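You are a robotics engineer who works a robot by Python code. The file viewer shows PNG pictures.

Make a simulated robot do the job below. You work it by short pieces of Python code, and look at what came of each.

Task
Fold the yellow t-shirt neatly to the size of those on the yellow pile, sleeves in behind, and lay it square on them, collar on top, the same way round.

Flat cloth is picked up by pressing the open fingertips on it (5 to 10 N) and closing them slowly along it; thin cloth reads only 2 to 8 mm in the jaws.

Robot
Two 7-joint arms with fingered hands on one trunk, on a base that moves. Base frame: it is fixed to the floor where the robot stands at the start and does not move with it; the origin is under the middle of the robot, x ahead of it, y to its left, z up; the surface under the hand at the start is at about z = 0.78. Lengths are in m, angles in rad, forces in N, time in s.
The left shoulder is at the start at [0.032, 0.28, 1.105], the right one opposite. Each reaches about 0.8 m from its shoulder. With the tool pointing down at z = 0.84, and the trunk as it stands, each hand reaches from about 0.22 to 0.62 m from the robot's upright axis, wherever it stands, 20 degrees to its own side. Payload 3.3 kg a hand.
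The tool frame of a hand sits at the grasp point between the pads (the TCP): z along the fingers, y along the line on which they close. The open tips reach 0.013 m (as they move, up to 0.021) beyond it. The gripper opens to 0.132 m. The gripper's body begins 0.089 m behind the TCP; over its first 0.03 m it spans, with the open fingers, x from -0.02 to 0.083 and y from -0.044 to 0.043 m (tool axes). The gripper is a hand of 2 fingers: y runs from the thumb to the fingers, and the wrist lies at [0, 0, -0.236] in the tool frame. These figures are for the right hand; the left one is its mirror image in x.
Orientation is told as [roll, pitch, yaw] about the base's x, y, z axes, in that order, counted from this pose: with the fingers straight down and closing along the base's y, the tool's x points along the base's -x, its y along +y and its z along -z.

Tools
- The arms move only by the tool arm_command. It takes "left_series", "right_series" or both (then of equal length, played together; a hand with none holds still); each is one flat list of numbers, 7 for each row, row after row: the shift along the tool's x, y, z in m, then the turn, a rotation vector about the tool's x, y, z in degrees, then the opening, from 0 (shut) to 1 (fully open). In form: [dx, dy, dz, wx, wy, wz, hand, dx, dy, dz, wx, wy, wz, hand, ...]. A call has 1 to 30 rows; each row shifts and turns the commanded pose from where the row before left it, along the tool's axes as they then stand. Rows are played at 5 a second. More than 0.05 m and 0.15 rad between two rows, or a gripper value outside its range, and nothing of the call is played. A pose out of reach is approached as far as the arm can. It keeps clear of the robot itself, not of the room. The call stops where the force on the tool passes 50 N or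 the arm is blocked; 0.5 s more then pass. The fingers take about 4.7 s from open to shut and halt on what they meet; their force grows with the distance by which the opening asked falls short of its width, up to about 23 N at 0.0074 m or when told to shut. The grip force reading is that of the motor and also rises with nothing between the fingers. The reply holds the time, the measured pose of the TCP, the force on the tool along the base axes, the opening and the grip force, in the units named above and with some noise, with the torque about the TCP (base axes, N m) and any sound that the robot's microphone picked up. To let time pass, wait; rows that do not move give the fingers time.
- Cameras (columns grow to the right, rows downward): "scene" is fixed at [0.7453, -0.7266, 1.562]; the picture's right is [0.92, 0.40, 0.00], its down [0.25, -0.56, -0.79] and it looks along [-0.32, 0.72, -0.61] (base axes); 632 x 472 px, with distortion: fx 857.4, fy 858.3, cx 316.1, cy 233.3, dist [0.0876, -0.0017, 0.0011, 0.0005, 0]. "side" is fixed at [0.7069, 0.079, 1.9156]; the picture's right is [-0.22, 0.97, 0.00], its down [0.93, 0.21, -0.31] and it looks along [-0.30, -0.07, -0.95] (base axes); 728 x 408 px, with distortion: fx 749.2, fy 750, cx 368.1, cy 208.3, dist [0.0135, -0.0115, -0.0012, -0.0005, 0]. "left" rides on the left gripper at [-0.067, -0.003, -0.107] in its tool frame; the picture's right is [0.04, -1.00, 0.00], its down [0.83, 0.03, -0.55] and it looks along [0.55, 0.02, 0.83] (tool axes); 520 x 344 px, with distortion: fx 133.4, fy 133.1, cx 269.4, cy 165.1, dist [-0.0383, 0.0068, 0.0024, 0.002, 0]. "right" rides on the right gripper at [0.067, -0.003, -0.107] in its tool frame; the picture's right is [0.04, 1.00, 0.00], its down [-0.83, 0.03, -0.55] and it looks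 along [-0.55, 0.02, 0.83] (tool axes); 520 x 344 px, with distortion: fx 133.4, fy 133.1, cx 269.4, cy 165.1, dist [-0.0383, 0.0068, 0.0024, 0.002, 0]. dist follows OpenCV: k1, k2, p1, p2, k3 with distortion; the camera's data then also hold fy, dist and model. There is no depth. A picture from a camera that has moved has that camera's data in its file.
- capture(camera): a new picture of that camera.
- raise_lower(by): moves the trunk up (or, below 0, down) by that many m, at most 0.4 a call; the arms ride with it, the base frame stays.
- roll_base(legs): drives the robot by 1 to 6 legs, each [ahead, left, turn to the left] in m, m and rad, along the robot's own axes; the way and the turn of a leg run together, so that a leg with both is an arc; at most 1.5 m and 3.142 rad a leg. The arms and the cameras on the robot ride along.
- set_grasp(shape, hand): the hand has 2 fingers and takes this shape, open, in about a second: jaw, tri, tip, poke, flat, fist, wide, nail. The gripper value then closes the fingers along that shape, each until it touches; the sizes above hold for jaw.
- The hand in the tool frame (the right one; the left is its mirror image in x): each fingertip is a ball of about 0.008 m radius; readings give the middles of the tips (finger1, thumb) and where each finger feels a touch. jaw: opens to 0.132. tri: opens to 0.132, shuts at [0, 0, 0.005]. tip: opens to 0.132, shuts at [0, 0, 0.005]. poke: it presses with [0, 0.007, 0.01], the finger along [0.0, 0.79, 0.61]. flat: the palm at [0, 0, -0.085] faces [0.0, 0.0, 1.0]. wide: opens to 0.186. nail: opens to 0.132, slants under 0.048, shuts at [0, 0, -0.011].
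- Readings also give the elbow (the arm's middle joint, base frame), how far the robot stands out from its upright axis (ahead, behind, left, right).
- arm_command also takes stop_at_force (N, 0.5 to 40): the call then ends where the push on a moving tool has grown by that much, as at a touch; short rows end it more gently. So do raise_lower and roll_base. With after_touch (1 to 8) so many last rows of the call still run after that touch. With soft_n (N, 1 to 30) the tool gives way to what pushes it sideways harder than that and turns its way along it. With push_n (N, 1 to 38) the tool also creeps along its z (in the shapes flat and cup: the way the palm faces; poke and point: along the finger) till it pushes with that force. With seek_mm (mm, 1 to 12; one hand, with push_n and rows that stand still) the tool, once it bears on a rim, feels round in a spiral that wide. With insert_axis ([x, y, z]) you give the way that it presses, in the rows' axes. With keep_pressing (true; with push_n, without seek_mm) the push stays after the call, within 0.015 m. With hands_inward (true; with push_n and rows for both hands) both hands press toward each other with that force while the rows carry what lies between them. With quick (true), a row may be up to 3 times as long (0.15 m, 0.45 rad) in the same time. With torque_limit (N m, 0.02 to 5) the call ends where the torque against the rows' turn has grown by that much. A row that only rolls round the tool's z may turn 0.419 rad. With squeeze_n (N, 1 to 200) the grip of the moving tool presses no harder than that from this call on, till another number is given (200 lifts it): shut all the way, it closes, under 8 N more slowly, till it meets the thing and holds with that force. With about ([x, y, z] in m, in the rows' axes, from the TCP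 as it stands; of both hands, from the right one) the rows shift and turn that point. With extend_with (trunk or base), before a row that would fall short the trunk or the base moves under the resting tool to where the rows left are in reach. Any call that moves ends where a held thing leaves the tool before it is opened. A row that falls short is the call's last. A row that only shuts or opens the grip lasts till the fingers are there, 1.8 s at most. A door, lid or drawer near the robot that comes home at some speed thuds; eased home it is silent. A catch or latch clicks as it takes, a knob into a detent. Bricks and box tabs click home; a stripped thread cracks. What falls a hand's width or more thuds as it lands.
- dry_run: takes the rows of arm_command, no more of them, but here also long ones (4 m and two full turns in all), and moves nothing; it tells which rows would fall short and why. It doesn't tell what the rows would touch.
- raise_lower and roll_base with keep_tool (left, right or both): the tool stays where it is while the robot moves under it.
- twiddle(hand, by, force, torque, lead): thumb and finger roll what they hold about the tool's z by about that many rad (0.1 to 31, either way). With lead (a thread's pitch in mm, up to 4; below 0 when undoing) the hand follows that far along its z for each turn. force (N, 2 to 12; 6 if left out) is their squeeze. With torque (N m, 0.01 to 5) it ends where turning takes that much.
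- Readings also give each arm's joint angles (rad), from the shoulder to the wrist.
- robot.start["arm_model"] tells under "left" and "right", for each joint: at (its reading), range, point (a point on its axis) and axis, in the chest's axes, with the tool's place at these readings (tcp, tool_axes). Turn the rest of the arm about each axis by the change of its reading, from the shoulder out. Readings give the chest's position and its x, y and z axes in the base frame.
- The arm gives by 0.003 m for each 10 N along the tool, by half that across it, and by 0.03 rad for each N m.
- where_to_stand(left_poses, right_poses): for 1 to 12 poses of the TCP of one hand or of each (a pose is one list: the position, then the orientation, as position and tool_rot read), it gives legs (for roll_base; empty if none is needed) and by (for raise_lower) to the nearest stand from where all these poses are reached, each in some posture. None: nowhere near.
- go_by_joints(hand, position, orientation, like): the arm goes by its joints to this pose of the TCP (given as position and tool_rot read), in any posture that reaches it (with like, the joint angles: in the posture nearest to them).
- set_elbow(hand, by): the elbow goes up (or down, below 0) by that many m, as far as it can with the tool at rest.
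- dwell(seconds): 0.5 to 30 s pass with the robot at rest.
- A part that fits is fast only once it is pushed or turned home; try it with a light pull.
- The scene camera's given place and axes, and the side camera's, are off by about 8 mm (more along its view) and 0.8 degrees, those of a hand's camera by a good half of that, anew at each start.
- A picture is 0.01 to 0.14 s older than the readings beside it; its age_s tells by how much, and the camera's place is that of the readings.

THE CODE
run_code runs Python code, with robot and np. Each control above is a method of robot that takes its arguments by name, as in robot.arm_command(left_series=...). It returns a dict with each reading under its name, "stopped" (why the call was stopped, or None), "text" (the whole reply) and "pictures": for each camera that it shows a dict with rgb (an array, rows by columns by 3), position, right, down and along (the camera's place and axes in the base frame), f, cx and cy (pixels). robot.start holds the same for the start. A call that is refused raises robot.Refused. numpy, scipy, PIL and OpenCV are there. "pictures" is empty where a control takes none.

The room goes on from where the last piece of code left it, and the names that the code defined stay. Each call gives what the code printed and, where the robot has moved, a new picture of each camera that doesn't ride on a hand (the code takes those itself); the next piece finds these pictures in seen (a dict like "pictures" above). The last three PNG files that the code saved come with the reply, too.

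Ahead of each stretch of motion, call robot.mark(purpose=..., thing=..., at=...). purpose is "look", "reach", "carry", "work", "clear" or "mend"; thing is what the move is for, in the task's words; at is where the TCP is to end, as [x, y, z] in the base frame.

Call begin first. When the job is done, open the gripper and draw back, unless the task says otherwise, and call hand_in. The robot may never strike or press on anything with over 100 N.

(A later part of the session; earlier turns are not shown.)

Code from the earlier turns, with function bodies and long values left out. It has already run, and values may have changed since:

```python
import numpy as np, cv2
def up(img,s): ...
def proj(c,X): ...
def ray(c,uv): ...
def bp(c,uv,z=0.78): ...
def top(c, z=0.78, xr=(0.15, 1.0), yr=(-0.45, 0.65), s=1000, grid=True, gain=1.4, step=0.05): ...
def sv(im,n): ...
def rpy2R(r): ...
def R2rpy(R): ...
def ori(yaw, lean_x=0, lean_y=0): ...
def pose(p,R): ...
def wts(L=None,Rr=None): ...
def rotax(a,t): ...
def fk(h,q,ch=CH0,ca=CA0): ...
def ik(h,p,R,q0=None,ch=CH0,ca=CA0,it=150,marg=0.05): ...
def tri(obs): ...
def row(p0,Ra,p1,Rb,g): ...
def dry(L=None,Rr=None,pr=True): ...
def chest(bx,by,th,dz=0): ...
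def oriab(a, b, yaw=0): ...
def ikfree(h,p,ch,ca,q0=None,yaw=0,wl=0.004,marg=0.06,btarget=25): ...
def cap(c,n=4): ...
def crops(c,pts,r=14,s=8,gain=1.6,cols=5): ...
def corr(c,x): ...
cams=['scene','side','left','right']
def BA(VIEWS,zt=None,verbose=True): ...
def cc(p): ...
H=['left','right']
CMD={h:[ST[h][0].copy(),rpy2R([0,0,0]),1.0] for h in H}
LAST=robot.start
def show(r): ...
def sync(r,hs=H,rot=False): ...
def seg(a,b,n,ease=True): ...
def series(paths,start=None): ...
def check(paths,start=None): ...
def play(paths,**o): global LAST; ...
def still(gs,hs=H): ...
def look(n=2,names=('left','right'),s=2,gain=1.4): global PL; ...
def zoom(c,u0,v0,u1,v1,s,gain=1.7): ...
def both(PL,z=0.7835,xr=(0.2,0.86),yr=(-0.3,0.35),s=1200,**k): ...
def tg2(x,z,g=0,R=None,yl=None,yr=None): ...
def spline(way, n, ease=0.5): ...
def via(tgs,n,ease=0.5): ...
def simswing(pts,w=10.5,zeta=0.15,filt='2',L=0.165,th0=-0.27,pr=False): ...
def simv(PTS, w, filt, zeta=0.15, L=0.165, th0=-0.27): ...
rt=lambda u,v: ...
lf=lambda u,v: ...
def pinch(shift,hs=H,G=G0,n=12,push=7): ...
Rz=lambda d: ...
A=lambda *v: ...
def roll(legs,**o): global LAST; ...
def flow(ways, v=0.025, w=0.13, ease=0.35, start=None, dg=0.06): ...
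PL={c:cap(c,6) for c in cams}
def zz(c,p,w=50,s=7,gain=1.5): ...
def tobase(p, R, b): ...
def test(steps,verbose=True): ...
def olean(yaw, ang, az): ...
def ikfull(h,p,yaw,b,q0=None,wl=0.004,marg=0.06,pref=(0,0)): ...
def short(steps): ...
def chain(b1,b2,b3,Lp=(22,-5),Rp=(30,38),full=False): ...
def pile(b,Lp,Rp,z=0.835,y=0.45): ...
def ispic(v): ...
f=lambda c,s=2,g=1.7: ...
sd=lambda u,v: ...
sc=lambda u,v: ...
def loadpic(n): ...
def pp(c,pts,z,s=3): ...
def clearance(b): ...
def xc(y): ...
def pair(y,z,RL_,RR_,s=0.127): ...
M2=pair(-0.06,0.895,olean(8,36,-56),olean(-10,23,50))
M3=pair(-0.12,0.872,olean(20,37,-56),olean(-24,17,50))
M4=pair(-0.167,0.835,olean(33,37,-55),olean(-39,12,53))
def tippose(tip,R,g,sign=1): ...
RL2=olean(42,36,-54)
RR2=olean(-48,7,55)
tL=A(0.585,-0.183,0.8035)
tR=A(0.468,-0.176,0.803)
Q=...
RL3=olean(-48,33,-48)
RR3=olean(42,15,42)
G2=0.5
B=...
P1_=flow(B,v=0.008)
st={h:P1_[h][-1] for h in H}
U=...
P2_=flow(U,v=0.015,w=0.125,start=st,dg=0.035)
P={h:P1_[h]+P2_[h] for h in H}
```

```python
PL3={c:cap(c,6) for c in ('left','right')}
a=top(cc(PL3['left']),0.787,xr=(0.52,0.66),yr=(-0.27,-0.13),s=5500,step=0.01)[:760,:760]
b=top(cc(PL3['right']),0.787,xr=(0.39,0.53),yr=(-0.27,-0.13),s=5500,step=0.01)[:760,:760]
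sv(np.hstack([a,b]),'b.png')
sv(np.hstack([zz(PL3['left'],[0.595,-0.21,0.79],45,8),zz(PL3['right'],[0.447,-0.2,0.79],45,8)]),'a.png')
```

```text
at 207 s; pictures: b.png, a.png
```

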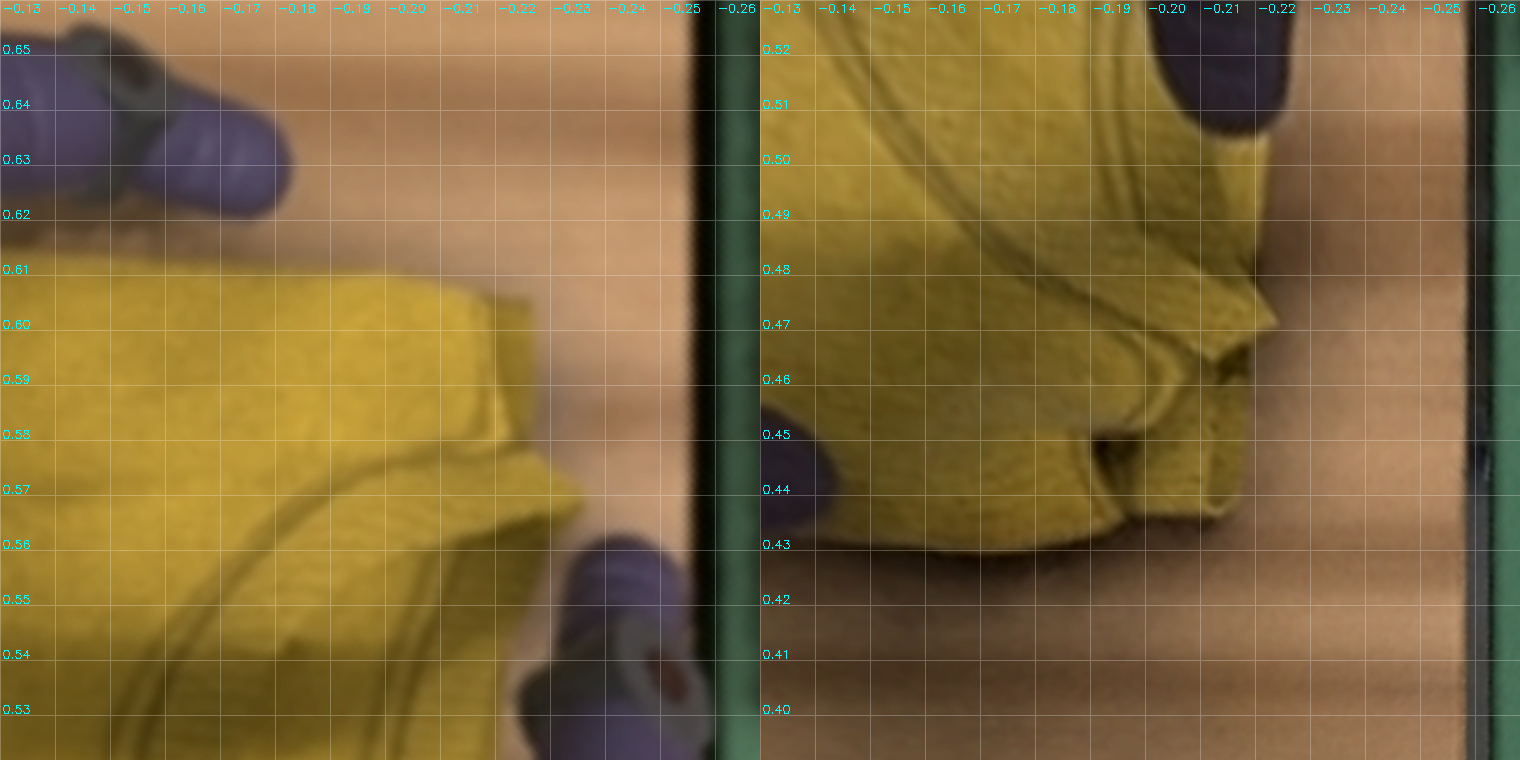

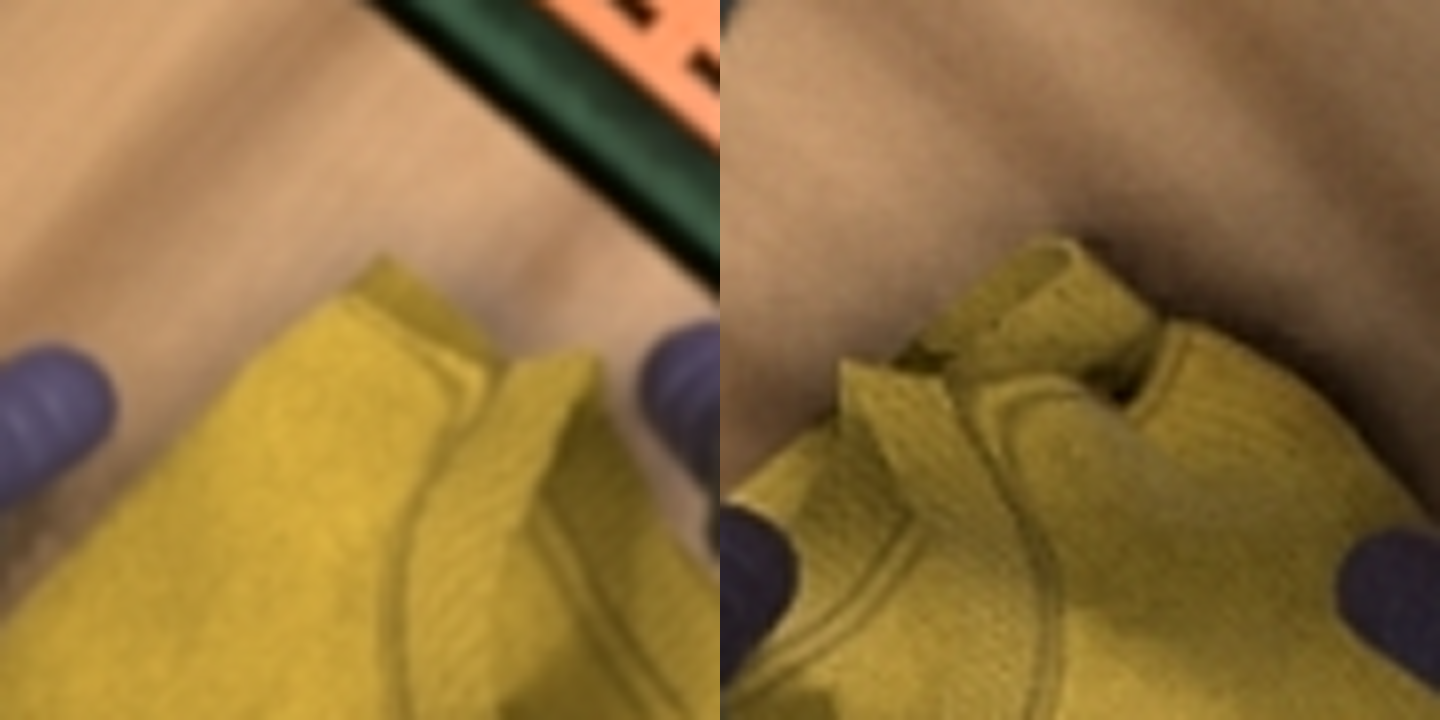

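```python
G2=0.58
P=flow({'left':[[A(0.587,-0.202,0.812),RL3,G2],[A(0.5865,-0.2015,0.7965),RL3,G2]],'right':[[A(0.4545,-0.195,0.812),RR3,G2],[A(0.4535,-0.1955,0.7965),RR3,G2]]},v=0.008,dg=0.03)
if check(P):
    play(P)
    r=pinch({'left':[0,0,0],'right':[0,0,0]},H,G2,20,5)
    robot.mark(purpose='carry',thing='folded yellow t-shirt',at=[0.59,0.45,0.835])
    pl,pr=CMD['left'][0],CMD['right'][0]
    P=flow({'left':[[pl+A(0,0.008,0.04),RL3,0]],'right':[[pr+A(0,0.008,0.04),RR3,0]]},v=0.01)
    if check(P): play(P)
    look(3)
    sv(np.clip(up(PL['scene']['rgb'][272:472,180:480],5)*1.3,0,255).astype(np.uint8),'c.png')
```

```text
left_series 6 max step 0.0064 0.0
right_series 6 max step 0.0064 0.0
every row is in reach
stopped None clock 208.8
left [ 0.586  -0.2031  0.7963] [ 0.004 -0.578 -0.834] F [-0.1, 0.1, 0.2] gap 0.077 grip 0.1 tips [[0.0006, 0.0463, 0.0063], [0.0, -0.0457, 0.0044]]
    q [1.681, -0.281, -2.142, 0.691, -0.785, 0.059, -2.309] elbow [0.404, 0.108, 1.104] cmd err [-0.5 -1.6 -0.2]
right [ 0.4524 -0.1969  0.7961] [ 0.002 -0.262  0.728] F [-0.3, 0.7, -0.1] gap 0.0763 grip 0.2 tips [[-0.0002, 0.0459, 0.0047], [0.0003, -0.0456, 0.0047]]
    q [1.901, 0.059, -2.204, 1.272, -0.759, 0.412, 0.129] elbow [0.196, -0.293, 1.167] cmd err [-1.1 -1.4 -0.4]
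[0.0449, 0.1019, -0.509] [0.066, 0.0919, 1.1052] [0.65, 0.3, 0.34, 0.35]
stopped stopped in row 8 (left hand): the held thing left the tool; the commanded pose is now the measured one clock 212.5
left [ 0.5882 -0.2063  0.7942] [ 0.004 -0.581 -0.834] F [-0.8, 0.1, 5.5] gap 0.059 grip 0.1 tips [[0.0001, 0.0352, 0.0051], [-0.0002, -0.0402, 0.0042]]
    q [1.658, -0.312, -2.166, 0.614, -0.773, 0.093, -2.327] elbow [0.397, 0.102, 1.097] cmd err [ 1.7 -4.8 -2.3]
right [ 0.4524 -0.1956  0.793 ] [-0.002 -0.263  0.728] F [-0.4, 1.0, 4.5] gap 0.0277 grip 0.6 tips [[0.0003, 0.017, 0.0041], [0.0008, -0.0219, 0.0044]]
    q [1.89, 0.054, -2.204, 1.265, -0.756, 0.405, 0.126] elbow [0.197, -0.292, 1.164] cmd err [-1.1 -0.1 -3.5]
[0.0449, 0.1019, -0.509] [0.0647, 0.0925, 1.1054] [0.65, 0.3, 0.34, 0.35]
clock: 212.5
left_position: [0.5882, -0.2063, 0.7942]
left_tool_rot: [0.004, -0.581, -0.834]
left_force: [-0.8, 0.1, 5.5]
left_mean force: [-0.34, 0.19, 3.76]
left_ft_torque: [-0.01, -0.03, 0.0]
left_finger_gap: 0.059
left_grip_force: 0.1
left_shape: jaw
left_fingertips: [[0.0001, 0.0352, 0.0051], [-0.0002, -0.0402, 0.0042]]
left_touch: [-, [0.0054, -0.0432, 0.0142]]
left_joint angles: [1.658, -0.312, -2.166, 0.614, -0.773, 0.093, -2.327]
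left_elbow: [0.397, 0.102, 1.097]
right_position: [0.4524, -0.1956, 0.793]
right_tool_rot: [-0.002, -0.263, 0.728]
right_force: [-0.4, 1.0, 4.5]
right_mean force: [0.06, -0.03, 4.05]
right_ft_torque: [-0.15, -0.03, -0.02]
right_finger_gap: 0.0277
right_grip_force: 0.6
right_shape: jaw
right_fingertips: [[0.0003, 0.017, 0.0041], [0.0008, -0.0219, 0.0044]]
right_touch: [[0.0053, 0.016, 0.0124], [0.0051, -0.0244, 0.0129]]
right_joint angles: [1.89, 0.054, -2.204, 1.265, -0.756, 0.405, 0.126]
right_elbow: [0.197, -0.292, 1.164]
left joints allow a turn about the tool's z of: [0.175, -5.585]
right joints allow a turn about the tool's z of: [3.316, -3.316]
trunk travel left (down, up): [-0.387, 0.374]
robot x, y, heading: [0.0449, 0.1019, -0.509]
stands out: [0.65, 0.3, 0.34, 0.35]
chest position: [0.0647, 0.0925, 1.1054]
chest axes: [[0.8738, -0.4824, -0.0614], [0.4834, 0.8754, 0.0007], [0.0534, -0.0303, 0.9981]]
stopped in row 8 (left hand): the held thing left the tool; the commanded pose is now the measured one
left_series 5 max step 0.0095 0.0
right_series 5 max step 0.0095 0.0
every row is in reach
stopped None clock 214.2
left [ 0.5885 -0.1974  0.832 ] [ 0.002 -0.578 -0.834] F [-0.1, -0.2, 0.1] gap 0.0572 grip 0.0 tips [[0.0002, 0.0362, 0.0055], [0.0001, -0.0371, 0.0055]]
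    q [1.775, -0.23, -2.094, 0.796, -0.838, 0.061, -2.286] elbow [0.413, 0.118, 1.132] cmd err [ 0.3  0.9 -2.2]
right [ 0.4532 -0.1886  0.8319] [ 0.002 -0.262  0.728] F [-0.1, 0.5, -0.3] gap 0.0072 grip 9.9 tips [[-0.0002, 0.0022, 0.0013], [0.0006, -0.012, 0.0039]]
    q [1.974, 0.058, -2.159, 1.299, -0.813, 0.454, 0.152] elbow [0.192, -0.289, 1.189] cmd err [ 0.8 -1.  -1.1]
[0.0449, 0.1019, -0.509] [0.0659, 0.0921, 1.1052] [0.64, 0.3, 0.34, 0.35]
at 216 s; pictures: scene, side, a.png, c.png
```

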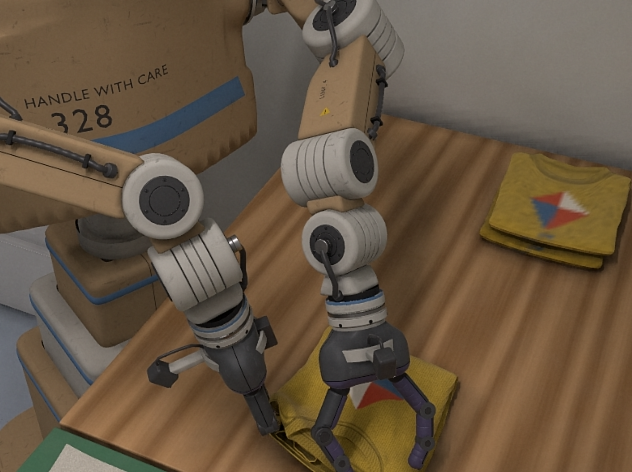

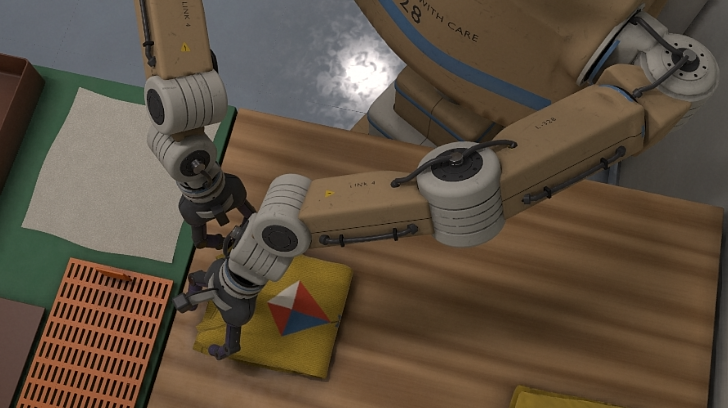

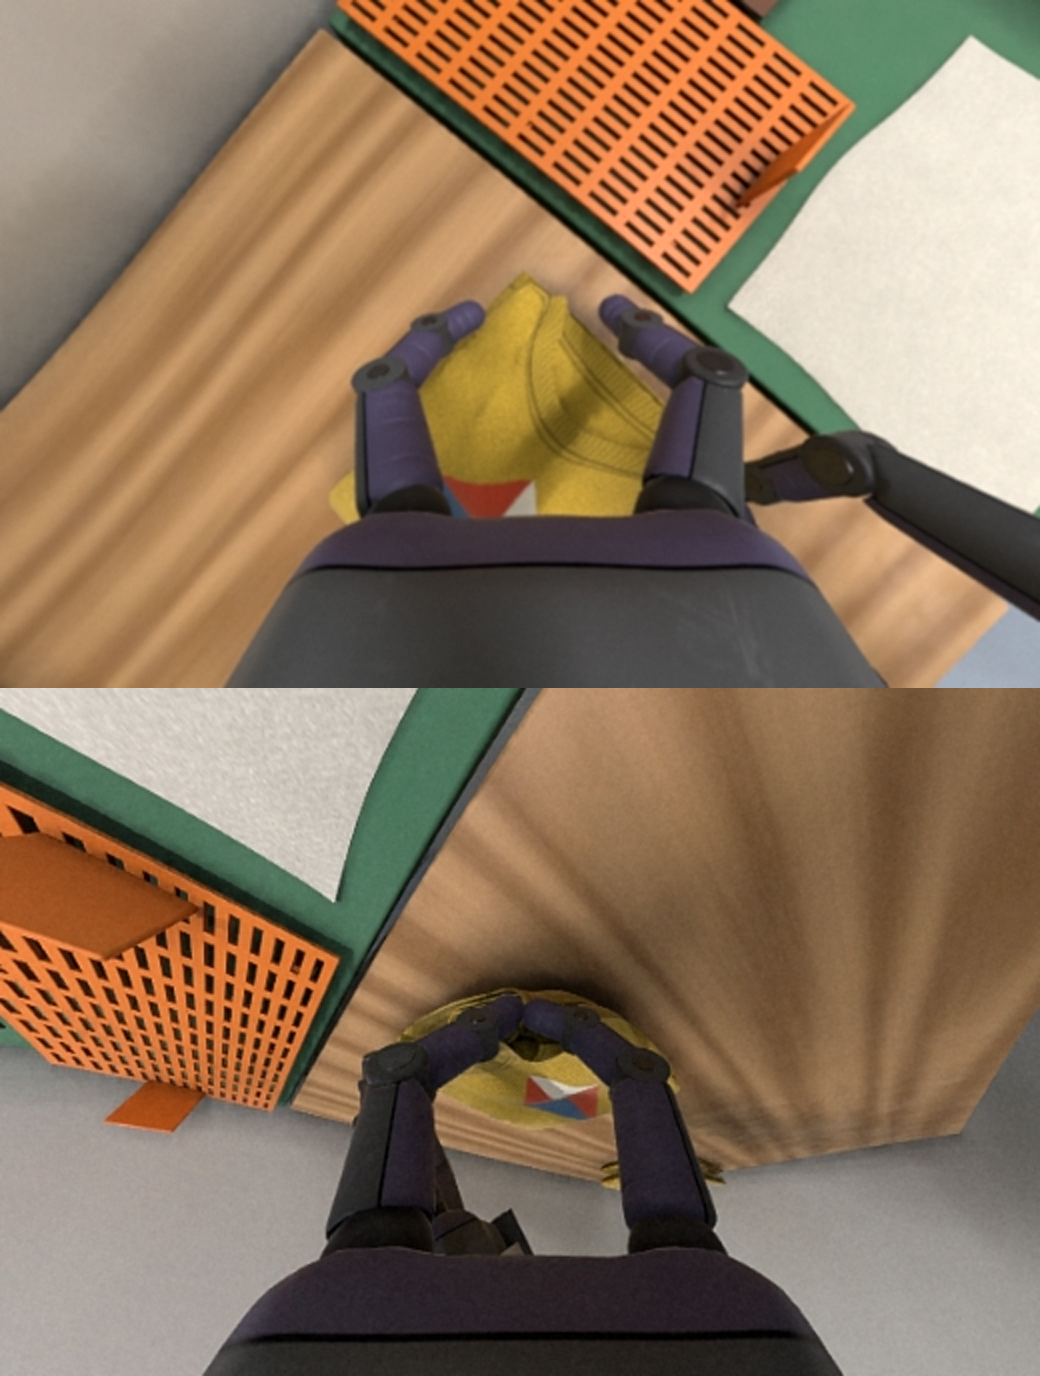

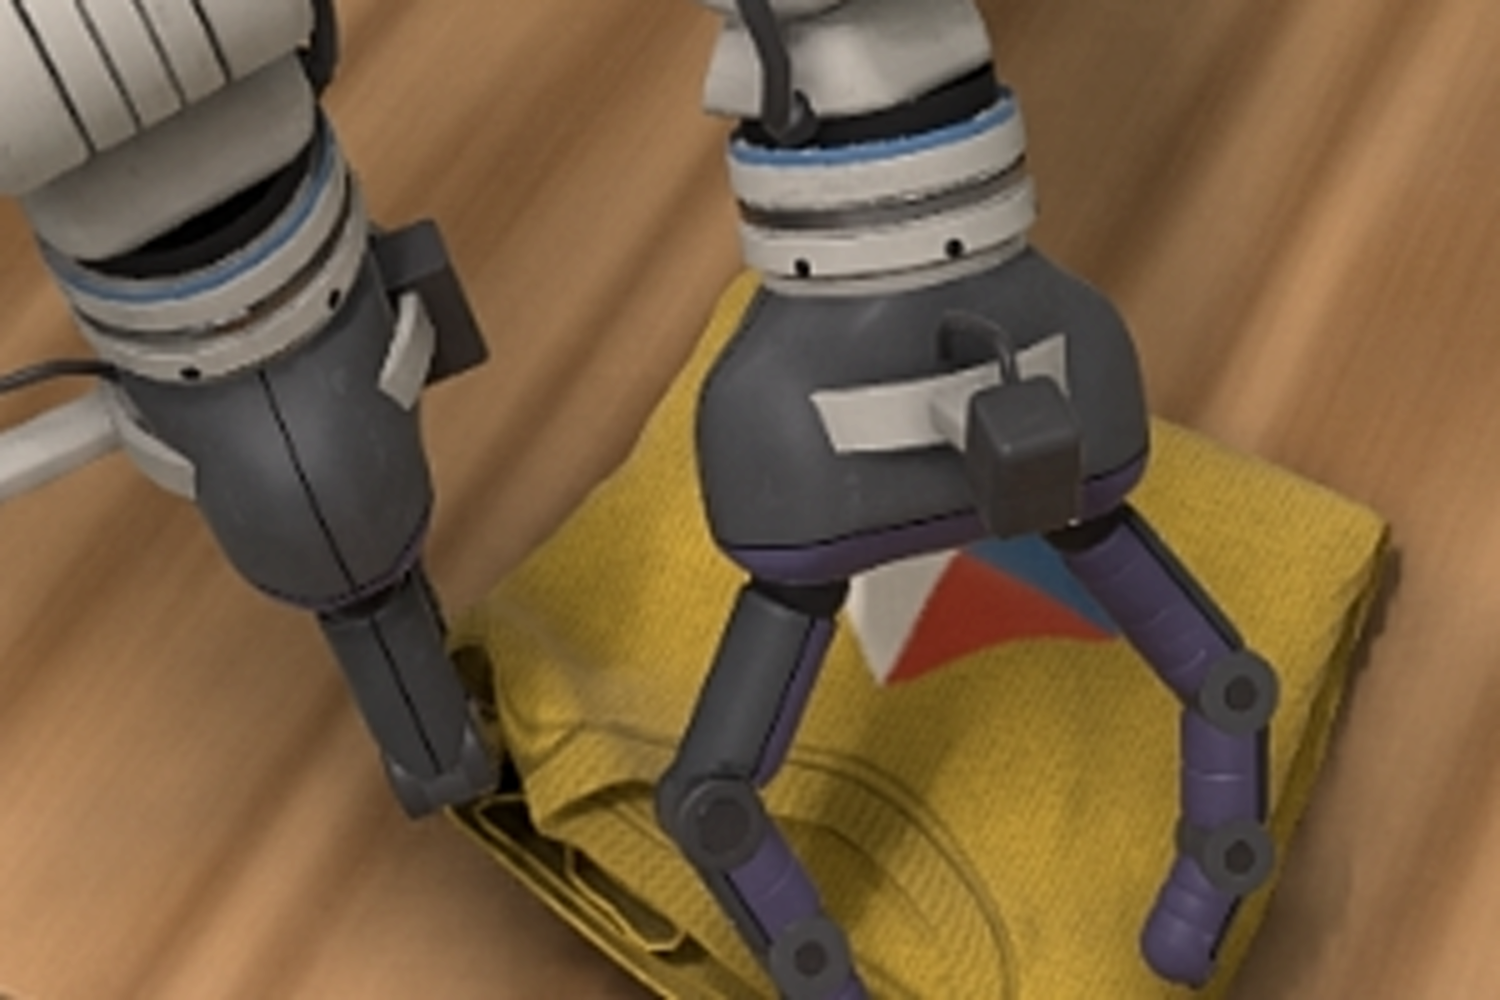

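```python
print(LAST['text'])
r=robot.capture(camera='right'); print(r['text'])
PL3={c:cap(c,6) for c in cams}
sv(both(PL3,z=0.79,xr=(0.38,0.68),yr=(-0.28,0.08),s=2200,step=0.02),'b.png')
sv(np.hstack([zz(PL3['right'],LAST['right_position'],70,6,1.9),zz(PL3['scene'],LAST['right_position'],60,7,1.5)]),'a.png')
```

```text
clock: 214.2
left_position: [0.5885, -0.1974, 0.832]
left_tool_rot: [0.002, -0.578, -0.834]
left_force: [-0.1, -0.2, 0.1]
left_ft_torque: [0.03, 0.01, 0.01]
left_finger_gap: 0.0572
left_grip_force: 0.0
left_shape: jaw
left_fingertips: [[0.0002, 0.0362, 0.0055], [0.0001, -0.0371, 0.0055]]
left_joint angles: [1.775, -0.23, -2.094, 0.796, -0.838, 0.061, -2.286]
left_elbow: [0.413, 0.118, 1.132]
right_position: [0.4532, -0.1886, 0.8319]
right_tool_rot: [0.002, -0.262, 0.728]
right_force: [-0.1, 0.5, -0.3]
right_ft_torque: [-0.1, -0.04, -0.02]
right_finger_gap: 0.0072
right_grip_force: 9.9
right_shape: jaw
right_fingertips: [[-0.0002, 0.0022, 0.0013], [0.0006, -0.012, 0.0039]]
right_joint angles: [1.974, 0.058, -2.159, 1.299, -0.813, 0.454, 0.152]
right_elbow: [0.192, -0.289, 1.189]
left joints allow a turn about the tool's z of: [0.873, -5.934]
right joints allow a turn about the tool's z of: [3.316, -3.316]
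trunk travel left (down, up): [-0.387, 0.374]
robot x, y, heading: [0.0449, 0.1019, -0.509]
stands out: [0.64, 0.3, 0.34, 0.35]
chest position: [0.0659, 0.0921, 1.1052]
chest axes: [[0.8737, -0.4824, -0.0627], [0.4834, 0.8754, 0.0004], [0.0547, -0.0307, 0.998]]
taken
at 222 s; pictures: b.png, a.png
```

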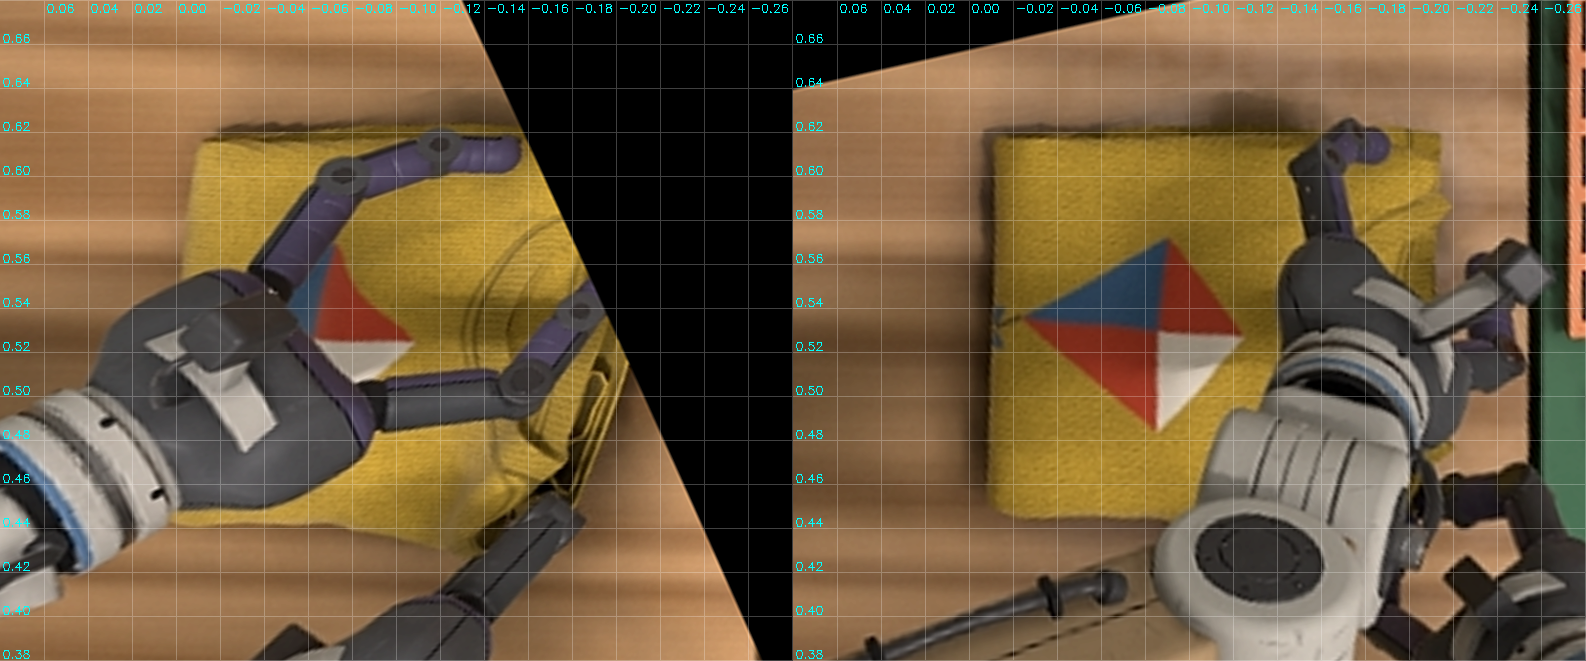

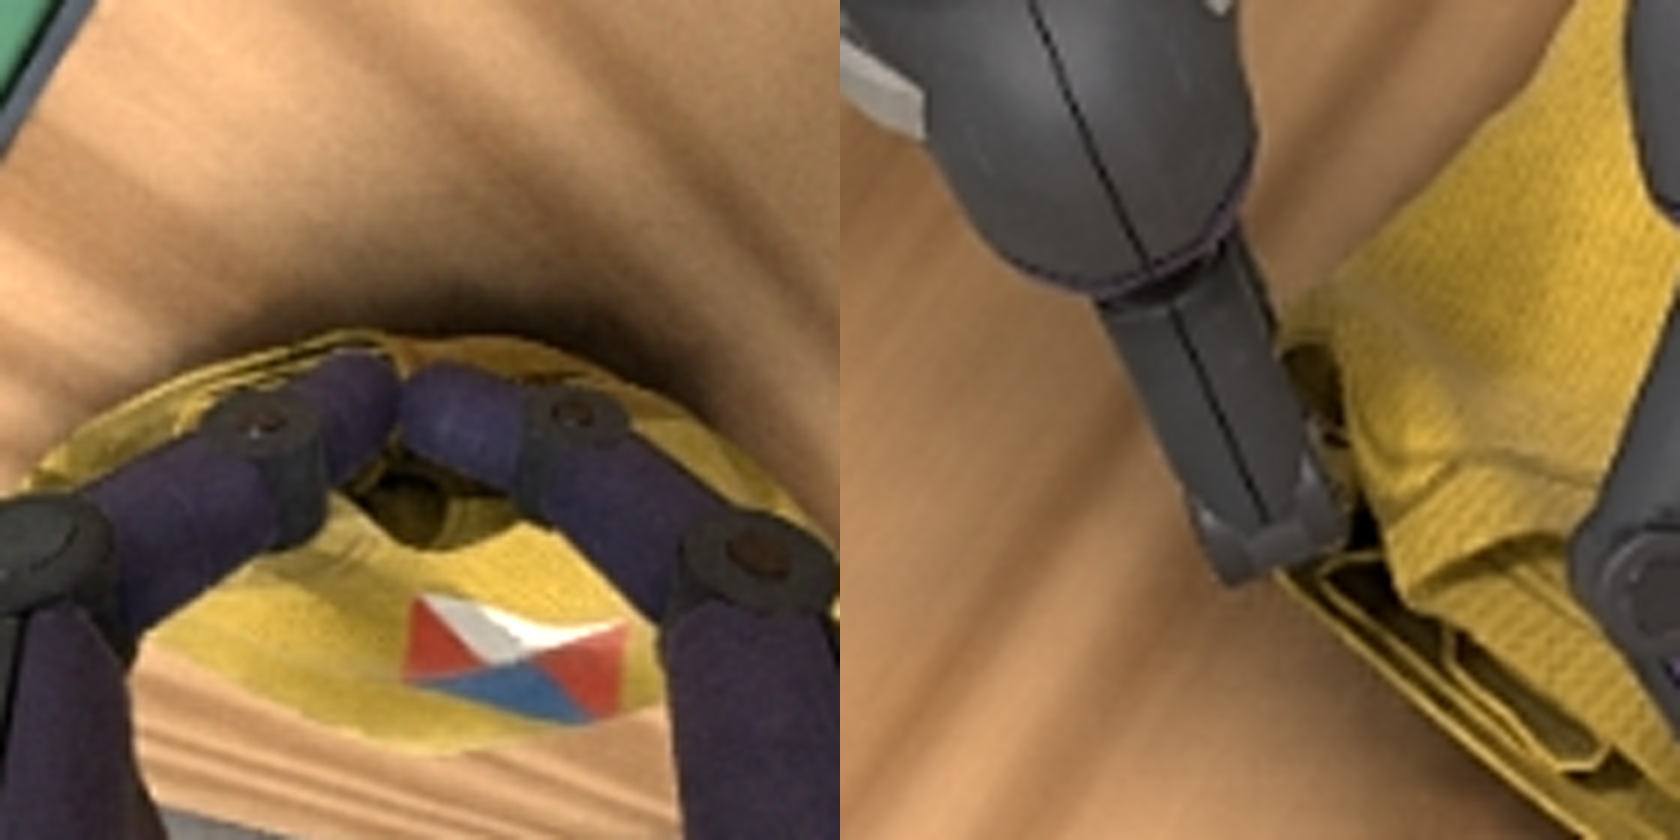

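```python
robot.mark(purpose='mend',thing='folded yellow t-shirt, set the corner down and grip all layers',at=[0.452,-0.17,0.82])
RL4=olean(-65,36,-65); RR4=olean(65,16,65); G4=0.28
CMD['left'][2]=0.435
Rp=flow({'right':[[A(0.448,-0.194,0.799),RR3,0]]},v=0.008)['right']
Rp+=[[A(0.448,-0.194,0.799),RR3,g] for g in (0.05,0.10,0.15,0.20)]
Rp+=flow({'right':[[A(0.444,-0.192,0.818),olean(48,15,48),0.25],[A(0.448,-0.172,0.828),RR4,G4]]},v=0.01,w=0.08,start={'right':Rp[-1]})['right']
Lp=[[CMD['left'][0],RL3,0.47]]*2
Lp+=seg(Lp[-1],[A(0.606,-0.178,0.828),RL4,G4],len(Rp)-2)
P={'left':Lp,'right':Rp}
if check(P):
    r=play(P); look(4)
    a=top(cc(PL['left']),0.787,xr=(0.53,0.67),yr=(-0.25,-0.11),s=5500,step=0.01)[:760,:760]
    b=top(cc(PL['right']),0.787,xr=(0.39,0.53),yr=(-0.25,-0.11),s=5500,step=0.01)[:760,:760]
    sv(np.hstack([a,b]),'b.png')
    sv(both(PL,z=0.79,xr=(0.38,0.68),yr=(-0.28,0.08),s=2200,step=0.02),'c.png')
```

```text
left_series 17 max step 0.0023 0.025
right_series 17 max step 0.0084 0.076
every row is in reach
stopped None clock 225.9
left [ 0.6066 -0.1761  0.826 ] [ 0.003 -0.635 -1.135] F [0.2, 0.0, 0.2] gap 0.036 grip 0.1 tips [[-0.0001, 0.0262, 0.0051], [0.0003, -0.0272, 0.0055]]
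    q [1.785, 0.009, -2.133, 1.026, -0.583, 0.094, -2.56] elbow [0.458, 0.172, 1.136] cmd err [ 0.6  1.9 -2. ]
right [ 0.4488 -0.1721  0.8271] [ 0.004 -0.279  1.129] F [-0.2, 0.4, -0.4] gap 0.036 grip 0.0 tips [[-0.0009, 0.026, 0.0046], [-0.0002, -0.0268, 0.0056]]
    q [1.969, 0.003, -2.239, 1.213, -0.726, 0.625, -0.216] elbow [0.199, -0.277, 1.186] cmd err [ 0.8 -0.1 -0.9]
[0.0449, 0.1019, -0.509] [0.0664, 0.0926, 1.1052] [0.66, 0.3, 0.34, 0.34]
at 226 s; pictures: scene, side, a.png, b.png, c.png
```

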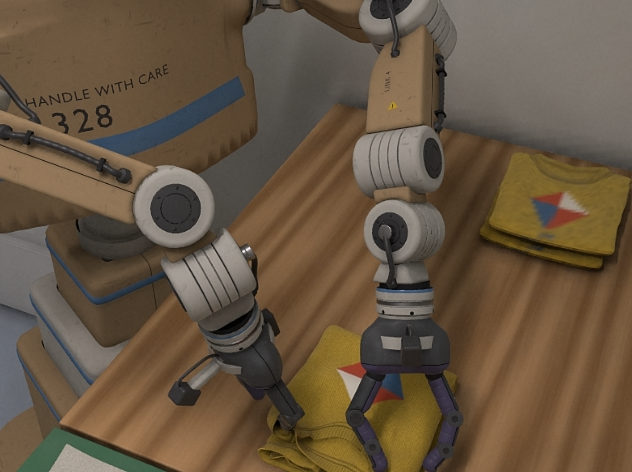

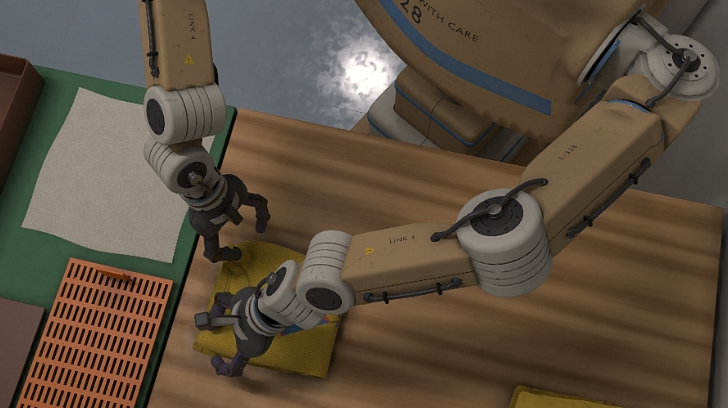

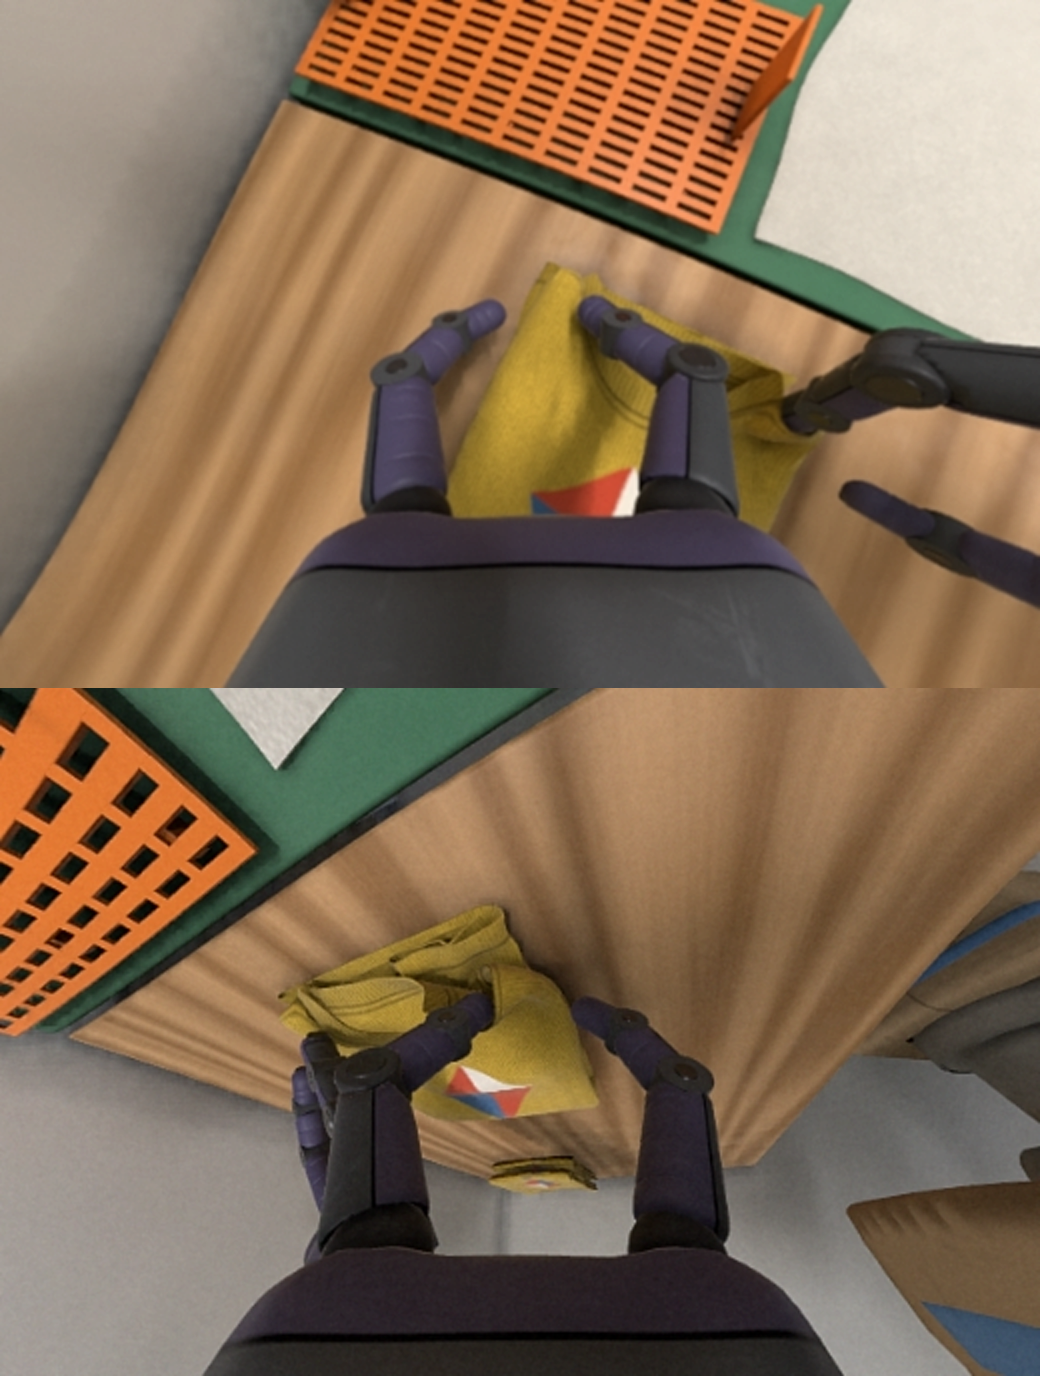

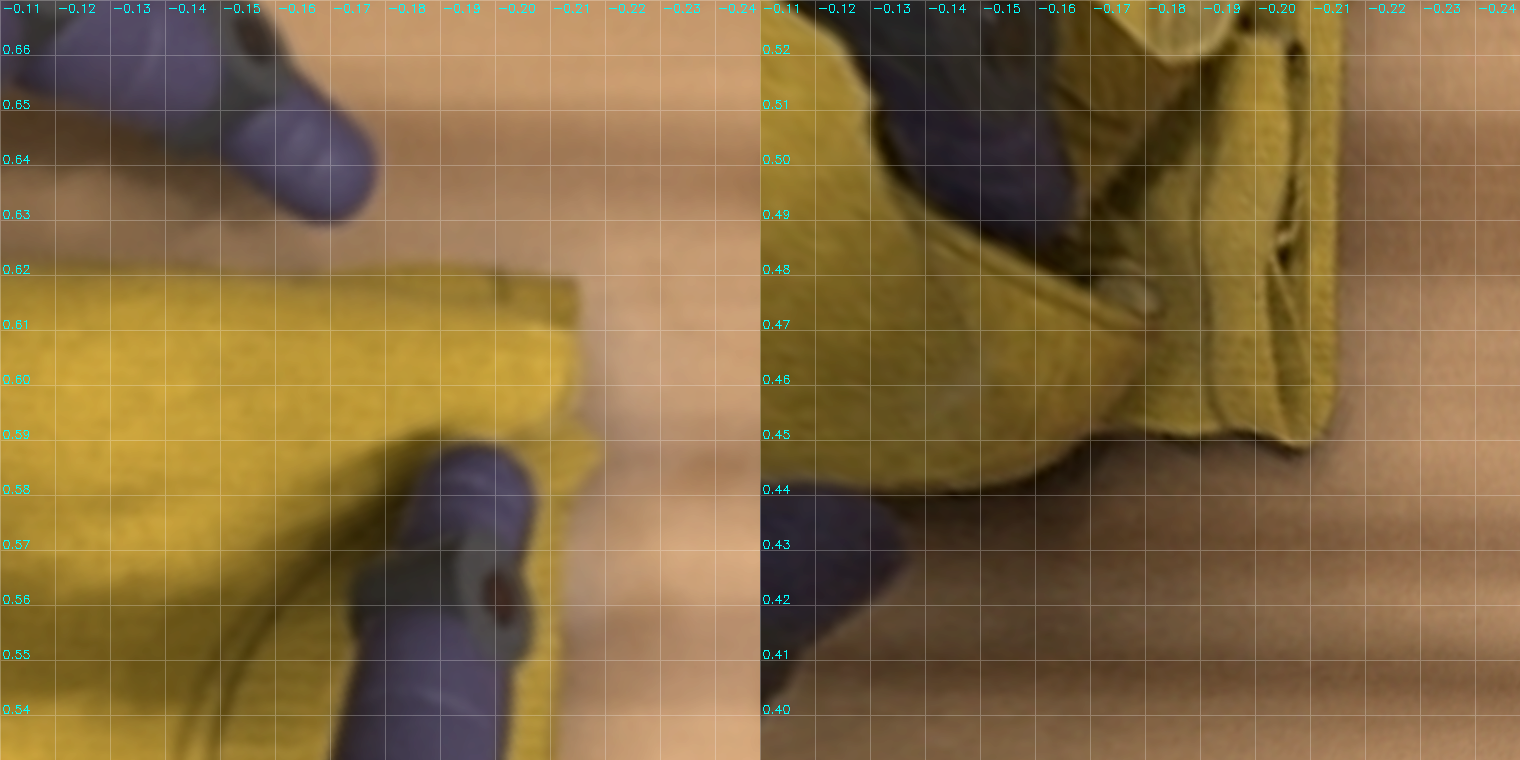

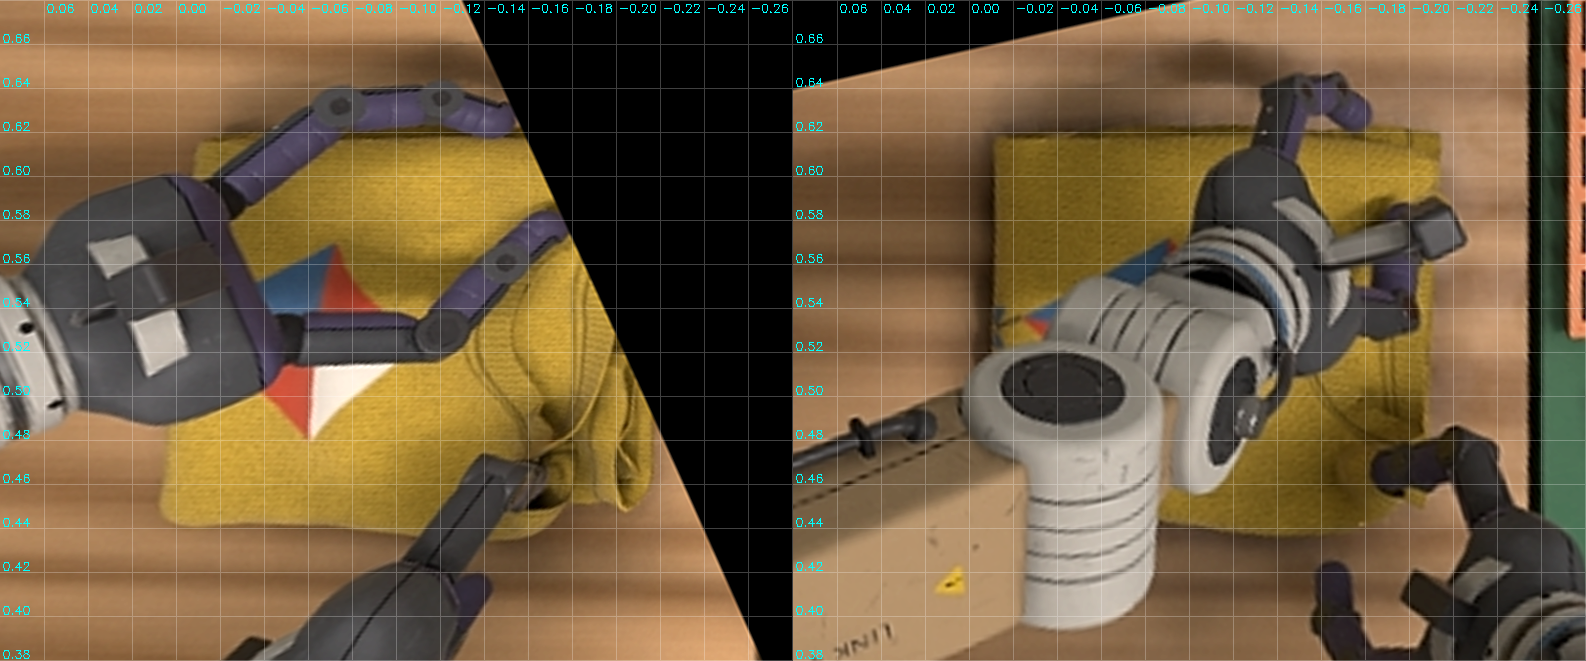

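```python
PL3={c:cap(c,6) for c in cams}
p=[0.468,-0.18,0.805]
sv(np.vstack([np.hstack([zz(PL3['right'],p,55,7,1.7),zz(PL3['scene'],p,55,7,1.6)]),np.hstack([zz(PL3['left'],p,55,7,1.6),zz(PL3['side'],p,55,7,1.7)])]),'a.png')
```

```text
at 226 s; pictures: a.png
```

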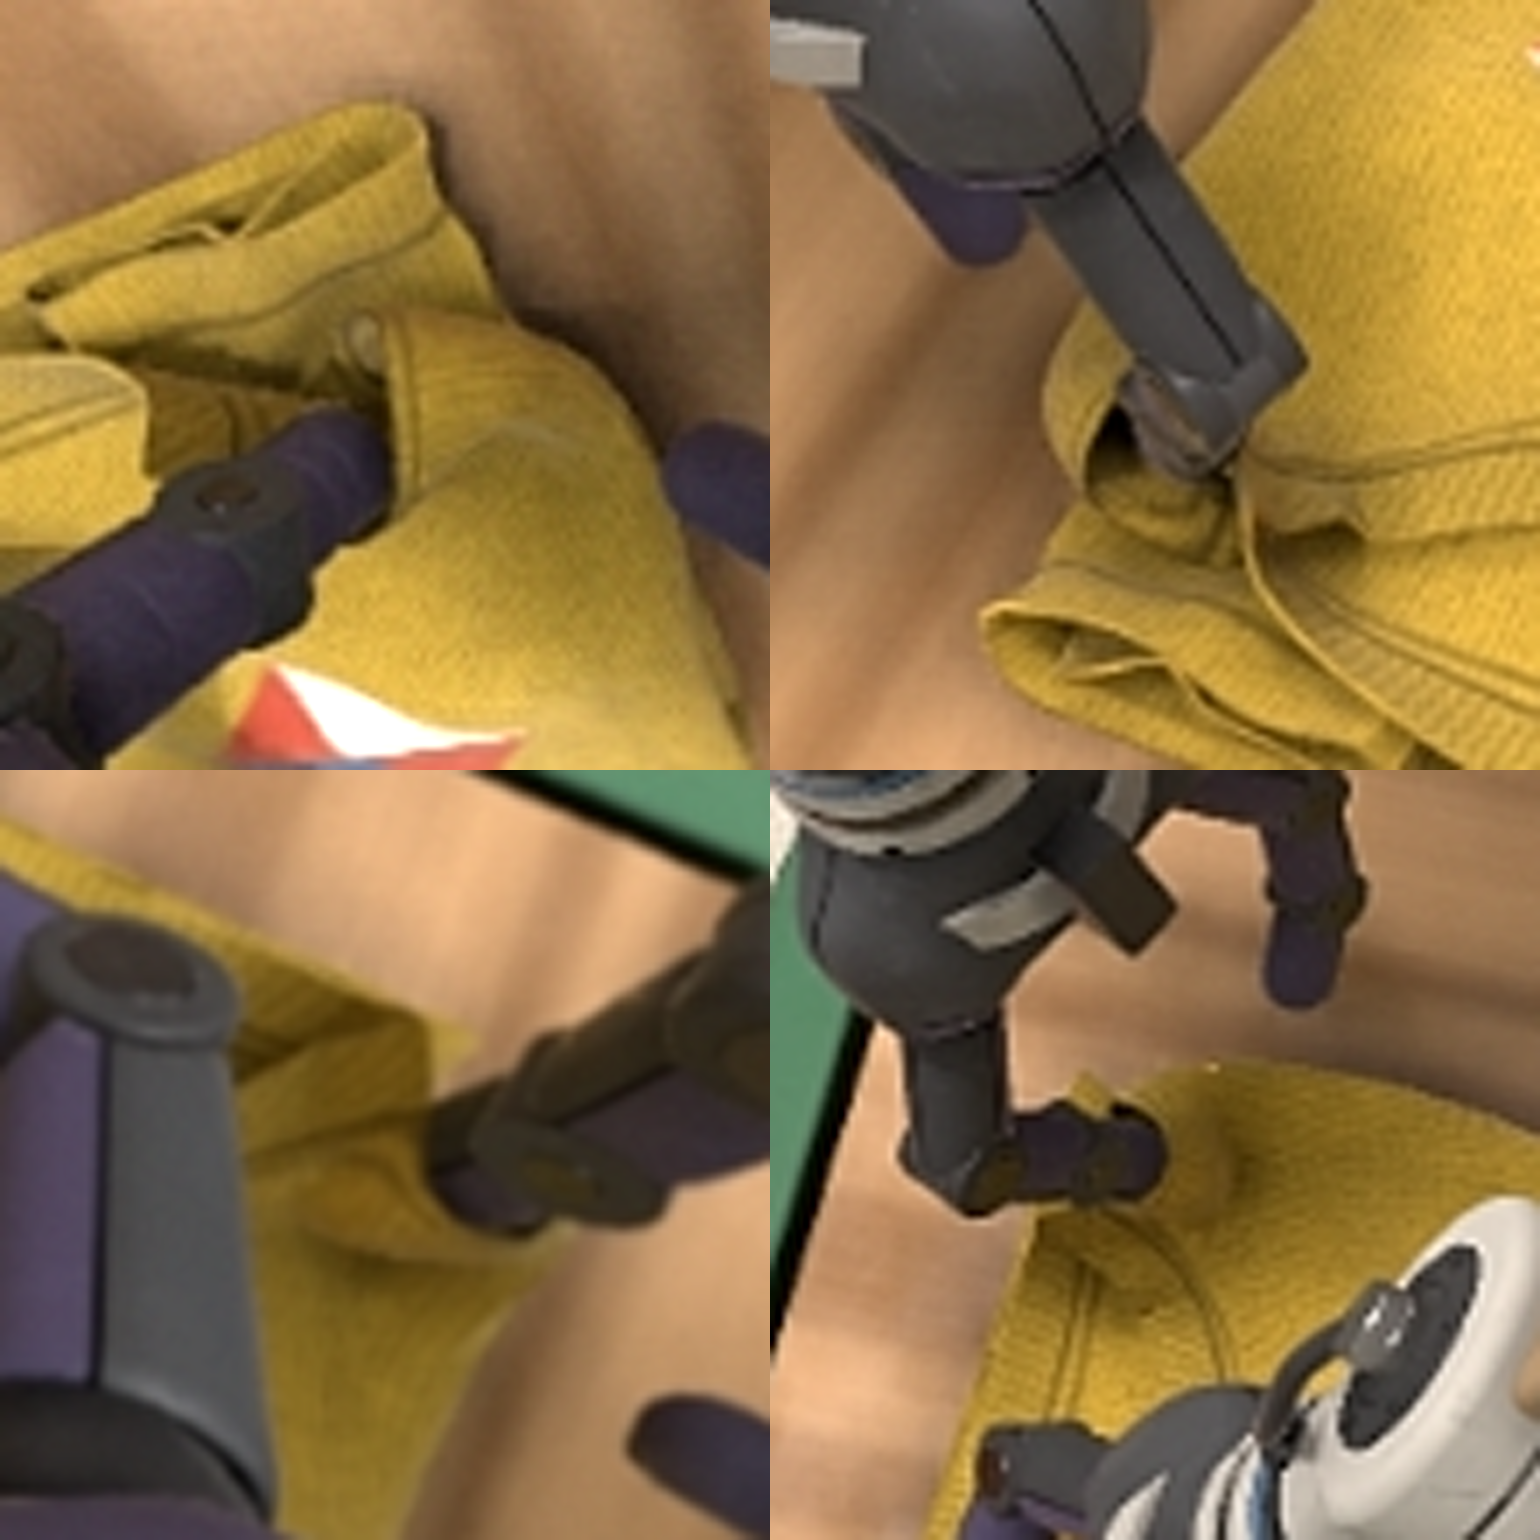

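```python
P=flow({'right':[[A(0.445,-0.192,0.828),RR4,G4],[A(0.446,-0.198,0.838),RR4,G4],[A(0.452,-0.186,0.85),RR4,G4]]},v=0.008)
if check(P):
    r=play(P); look(4)
    p=[0.462,-0.19,0.795]
    sv(np.hstack([zz(PL['right'],p,55,7,1.7),zz(PL['scene'],p,55,7,1.6)]),'a.png')
    b=top(cc(PL['right']),0.789,xr=(0.39,0.53),yr=(-0.25,-0.11),s=5500,step=0.01)[:760,:760]
    a=top(cc(PL['side']),0.789,xr=(0.39,0.53),yr=(-0.25,-0.11),s=5500,step=0.01)[:760,:760]
    sv(np.hstack([a,b]),'b.png')
```

```text
right_series 8 max step 0.008 0.0
every row is in reach
stopped None clock 228.0
left [ 0.6065 -0.1761  0.8258] [ 0.004 -0.634 -1.134] F [0.1, -0.2, 0.2] gap 0.0364 grip 0.1 tips [[-0.0001, 0.0262, 0.0051], [0.0003, -0.0272, 0.0055]]
    q [1.785, 0.009, -2.133, 1.026, -0.585, 0.094, -2.56] elbow [0.458, 0.172, 1.135] cmd err [ 0.5  1.9 -2.2]
right [ 0.4523 -0.1863  0.8495] [ 0.002 -0.279  1.128] F [-0.1, 0.5, -0.2] gap 0.036 grip 0.0 tips [[-0.0009, 0.026, 0.0046], [-0.0002, -0.0268, 0.0056]]
    q [2.009, 0.014, -2.248, 1.178, -0.747, 0.693, -0.248] elbow [0.195, -0.278, 1.197] cmd err [ 0.3 -0.3 -0.5]
[0.0449, 0.1019, -0.509] [0.0663, 0.0925, 1.1052] [0.66, 0.3, 0.34, 0.34]
at 228 s; pictures: scene, side, a.png, b.png
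```

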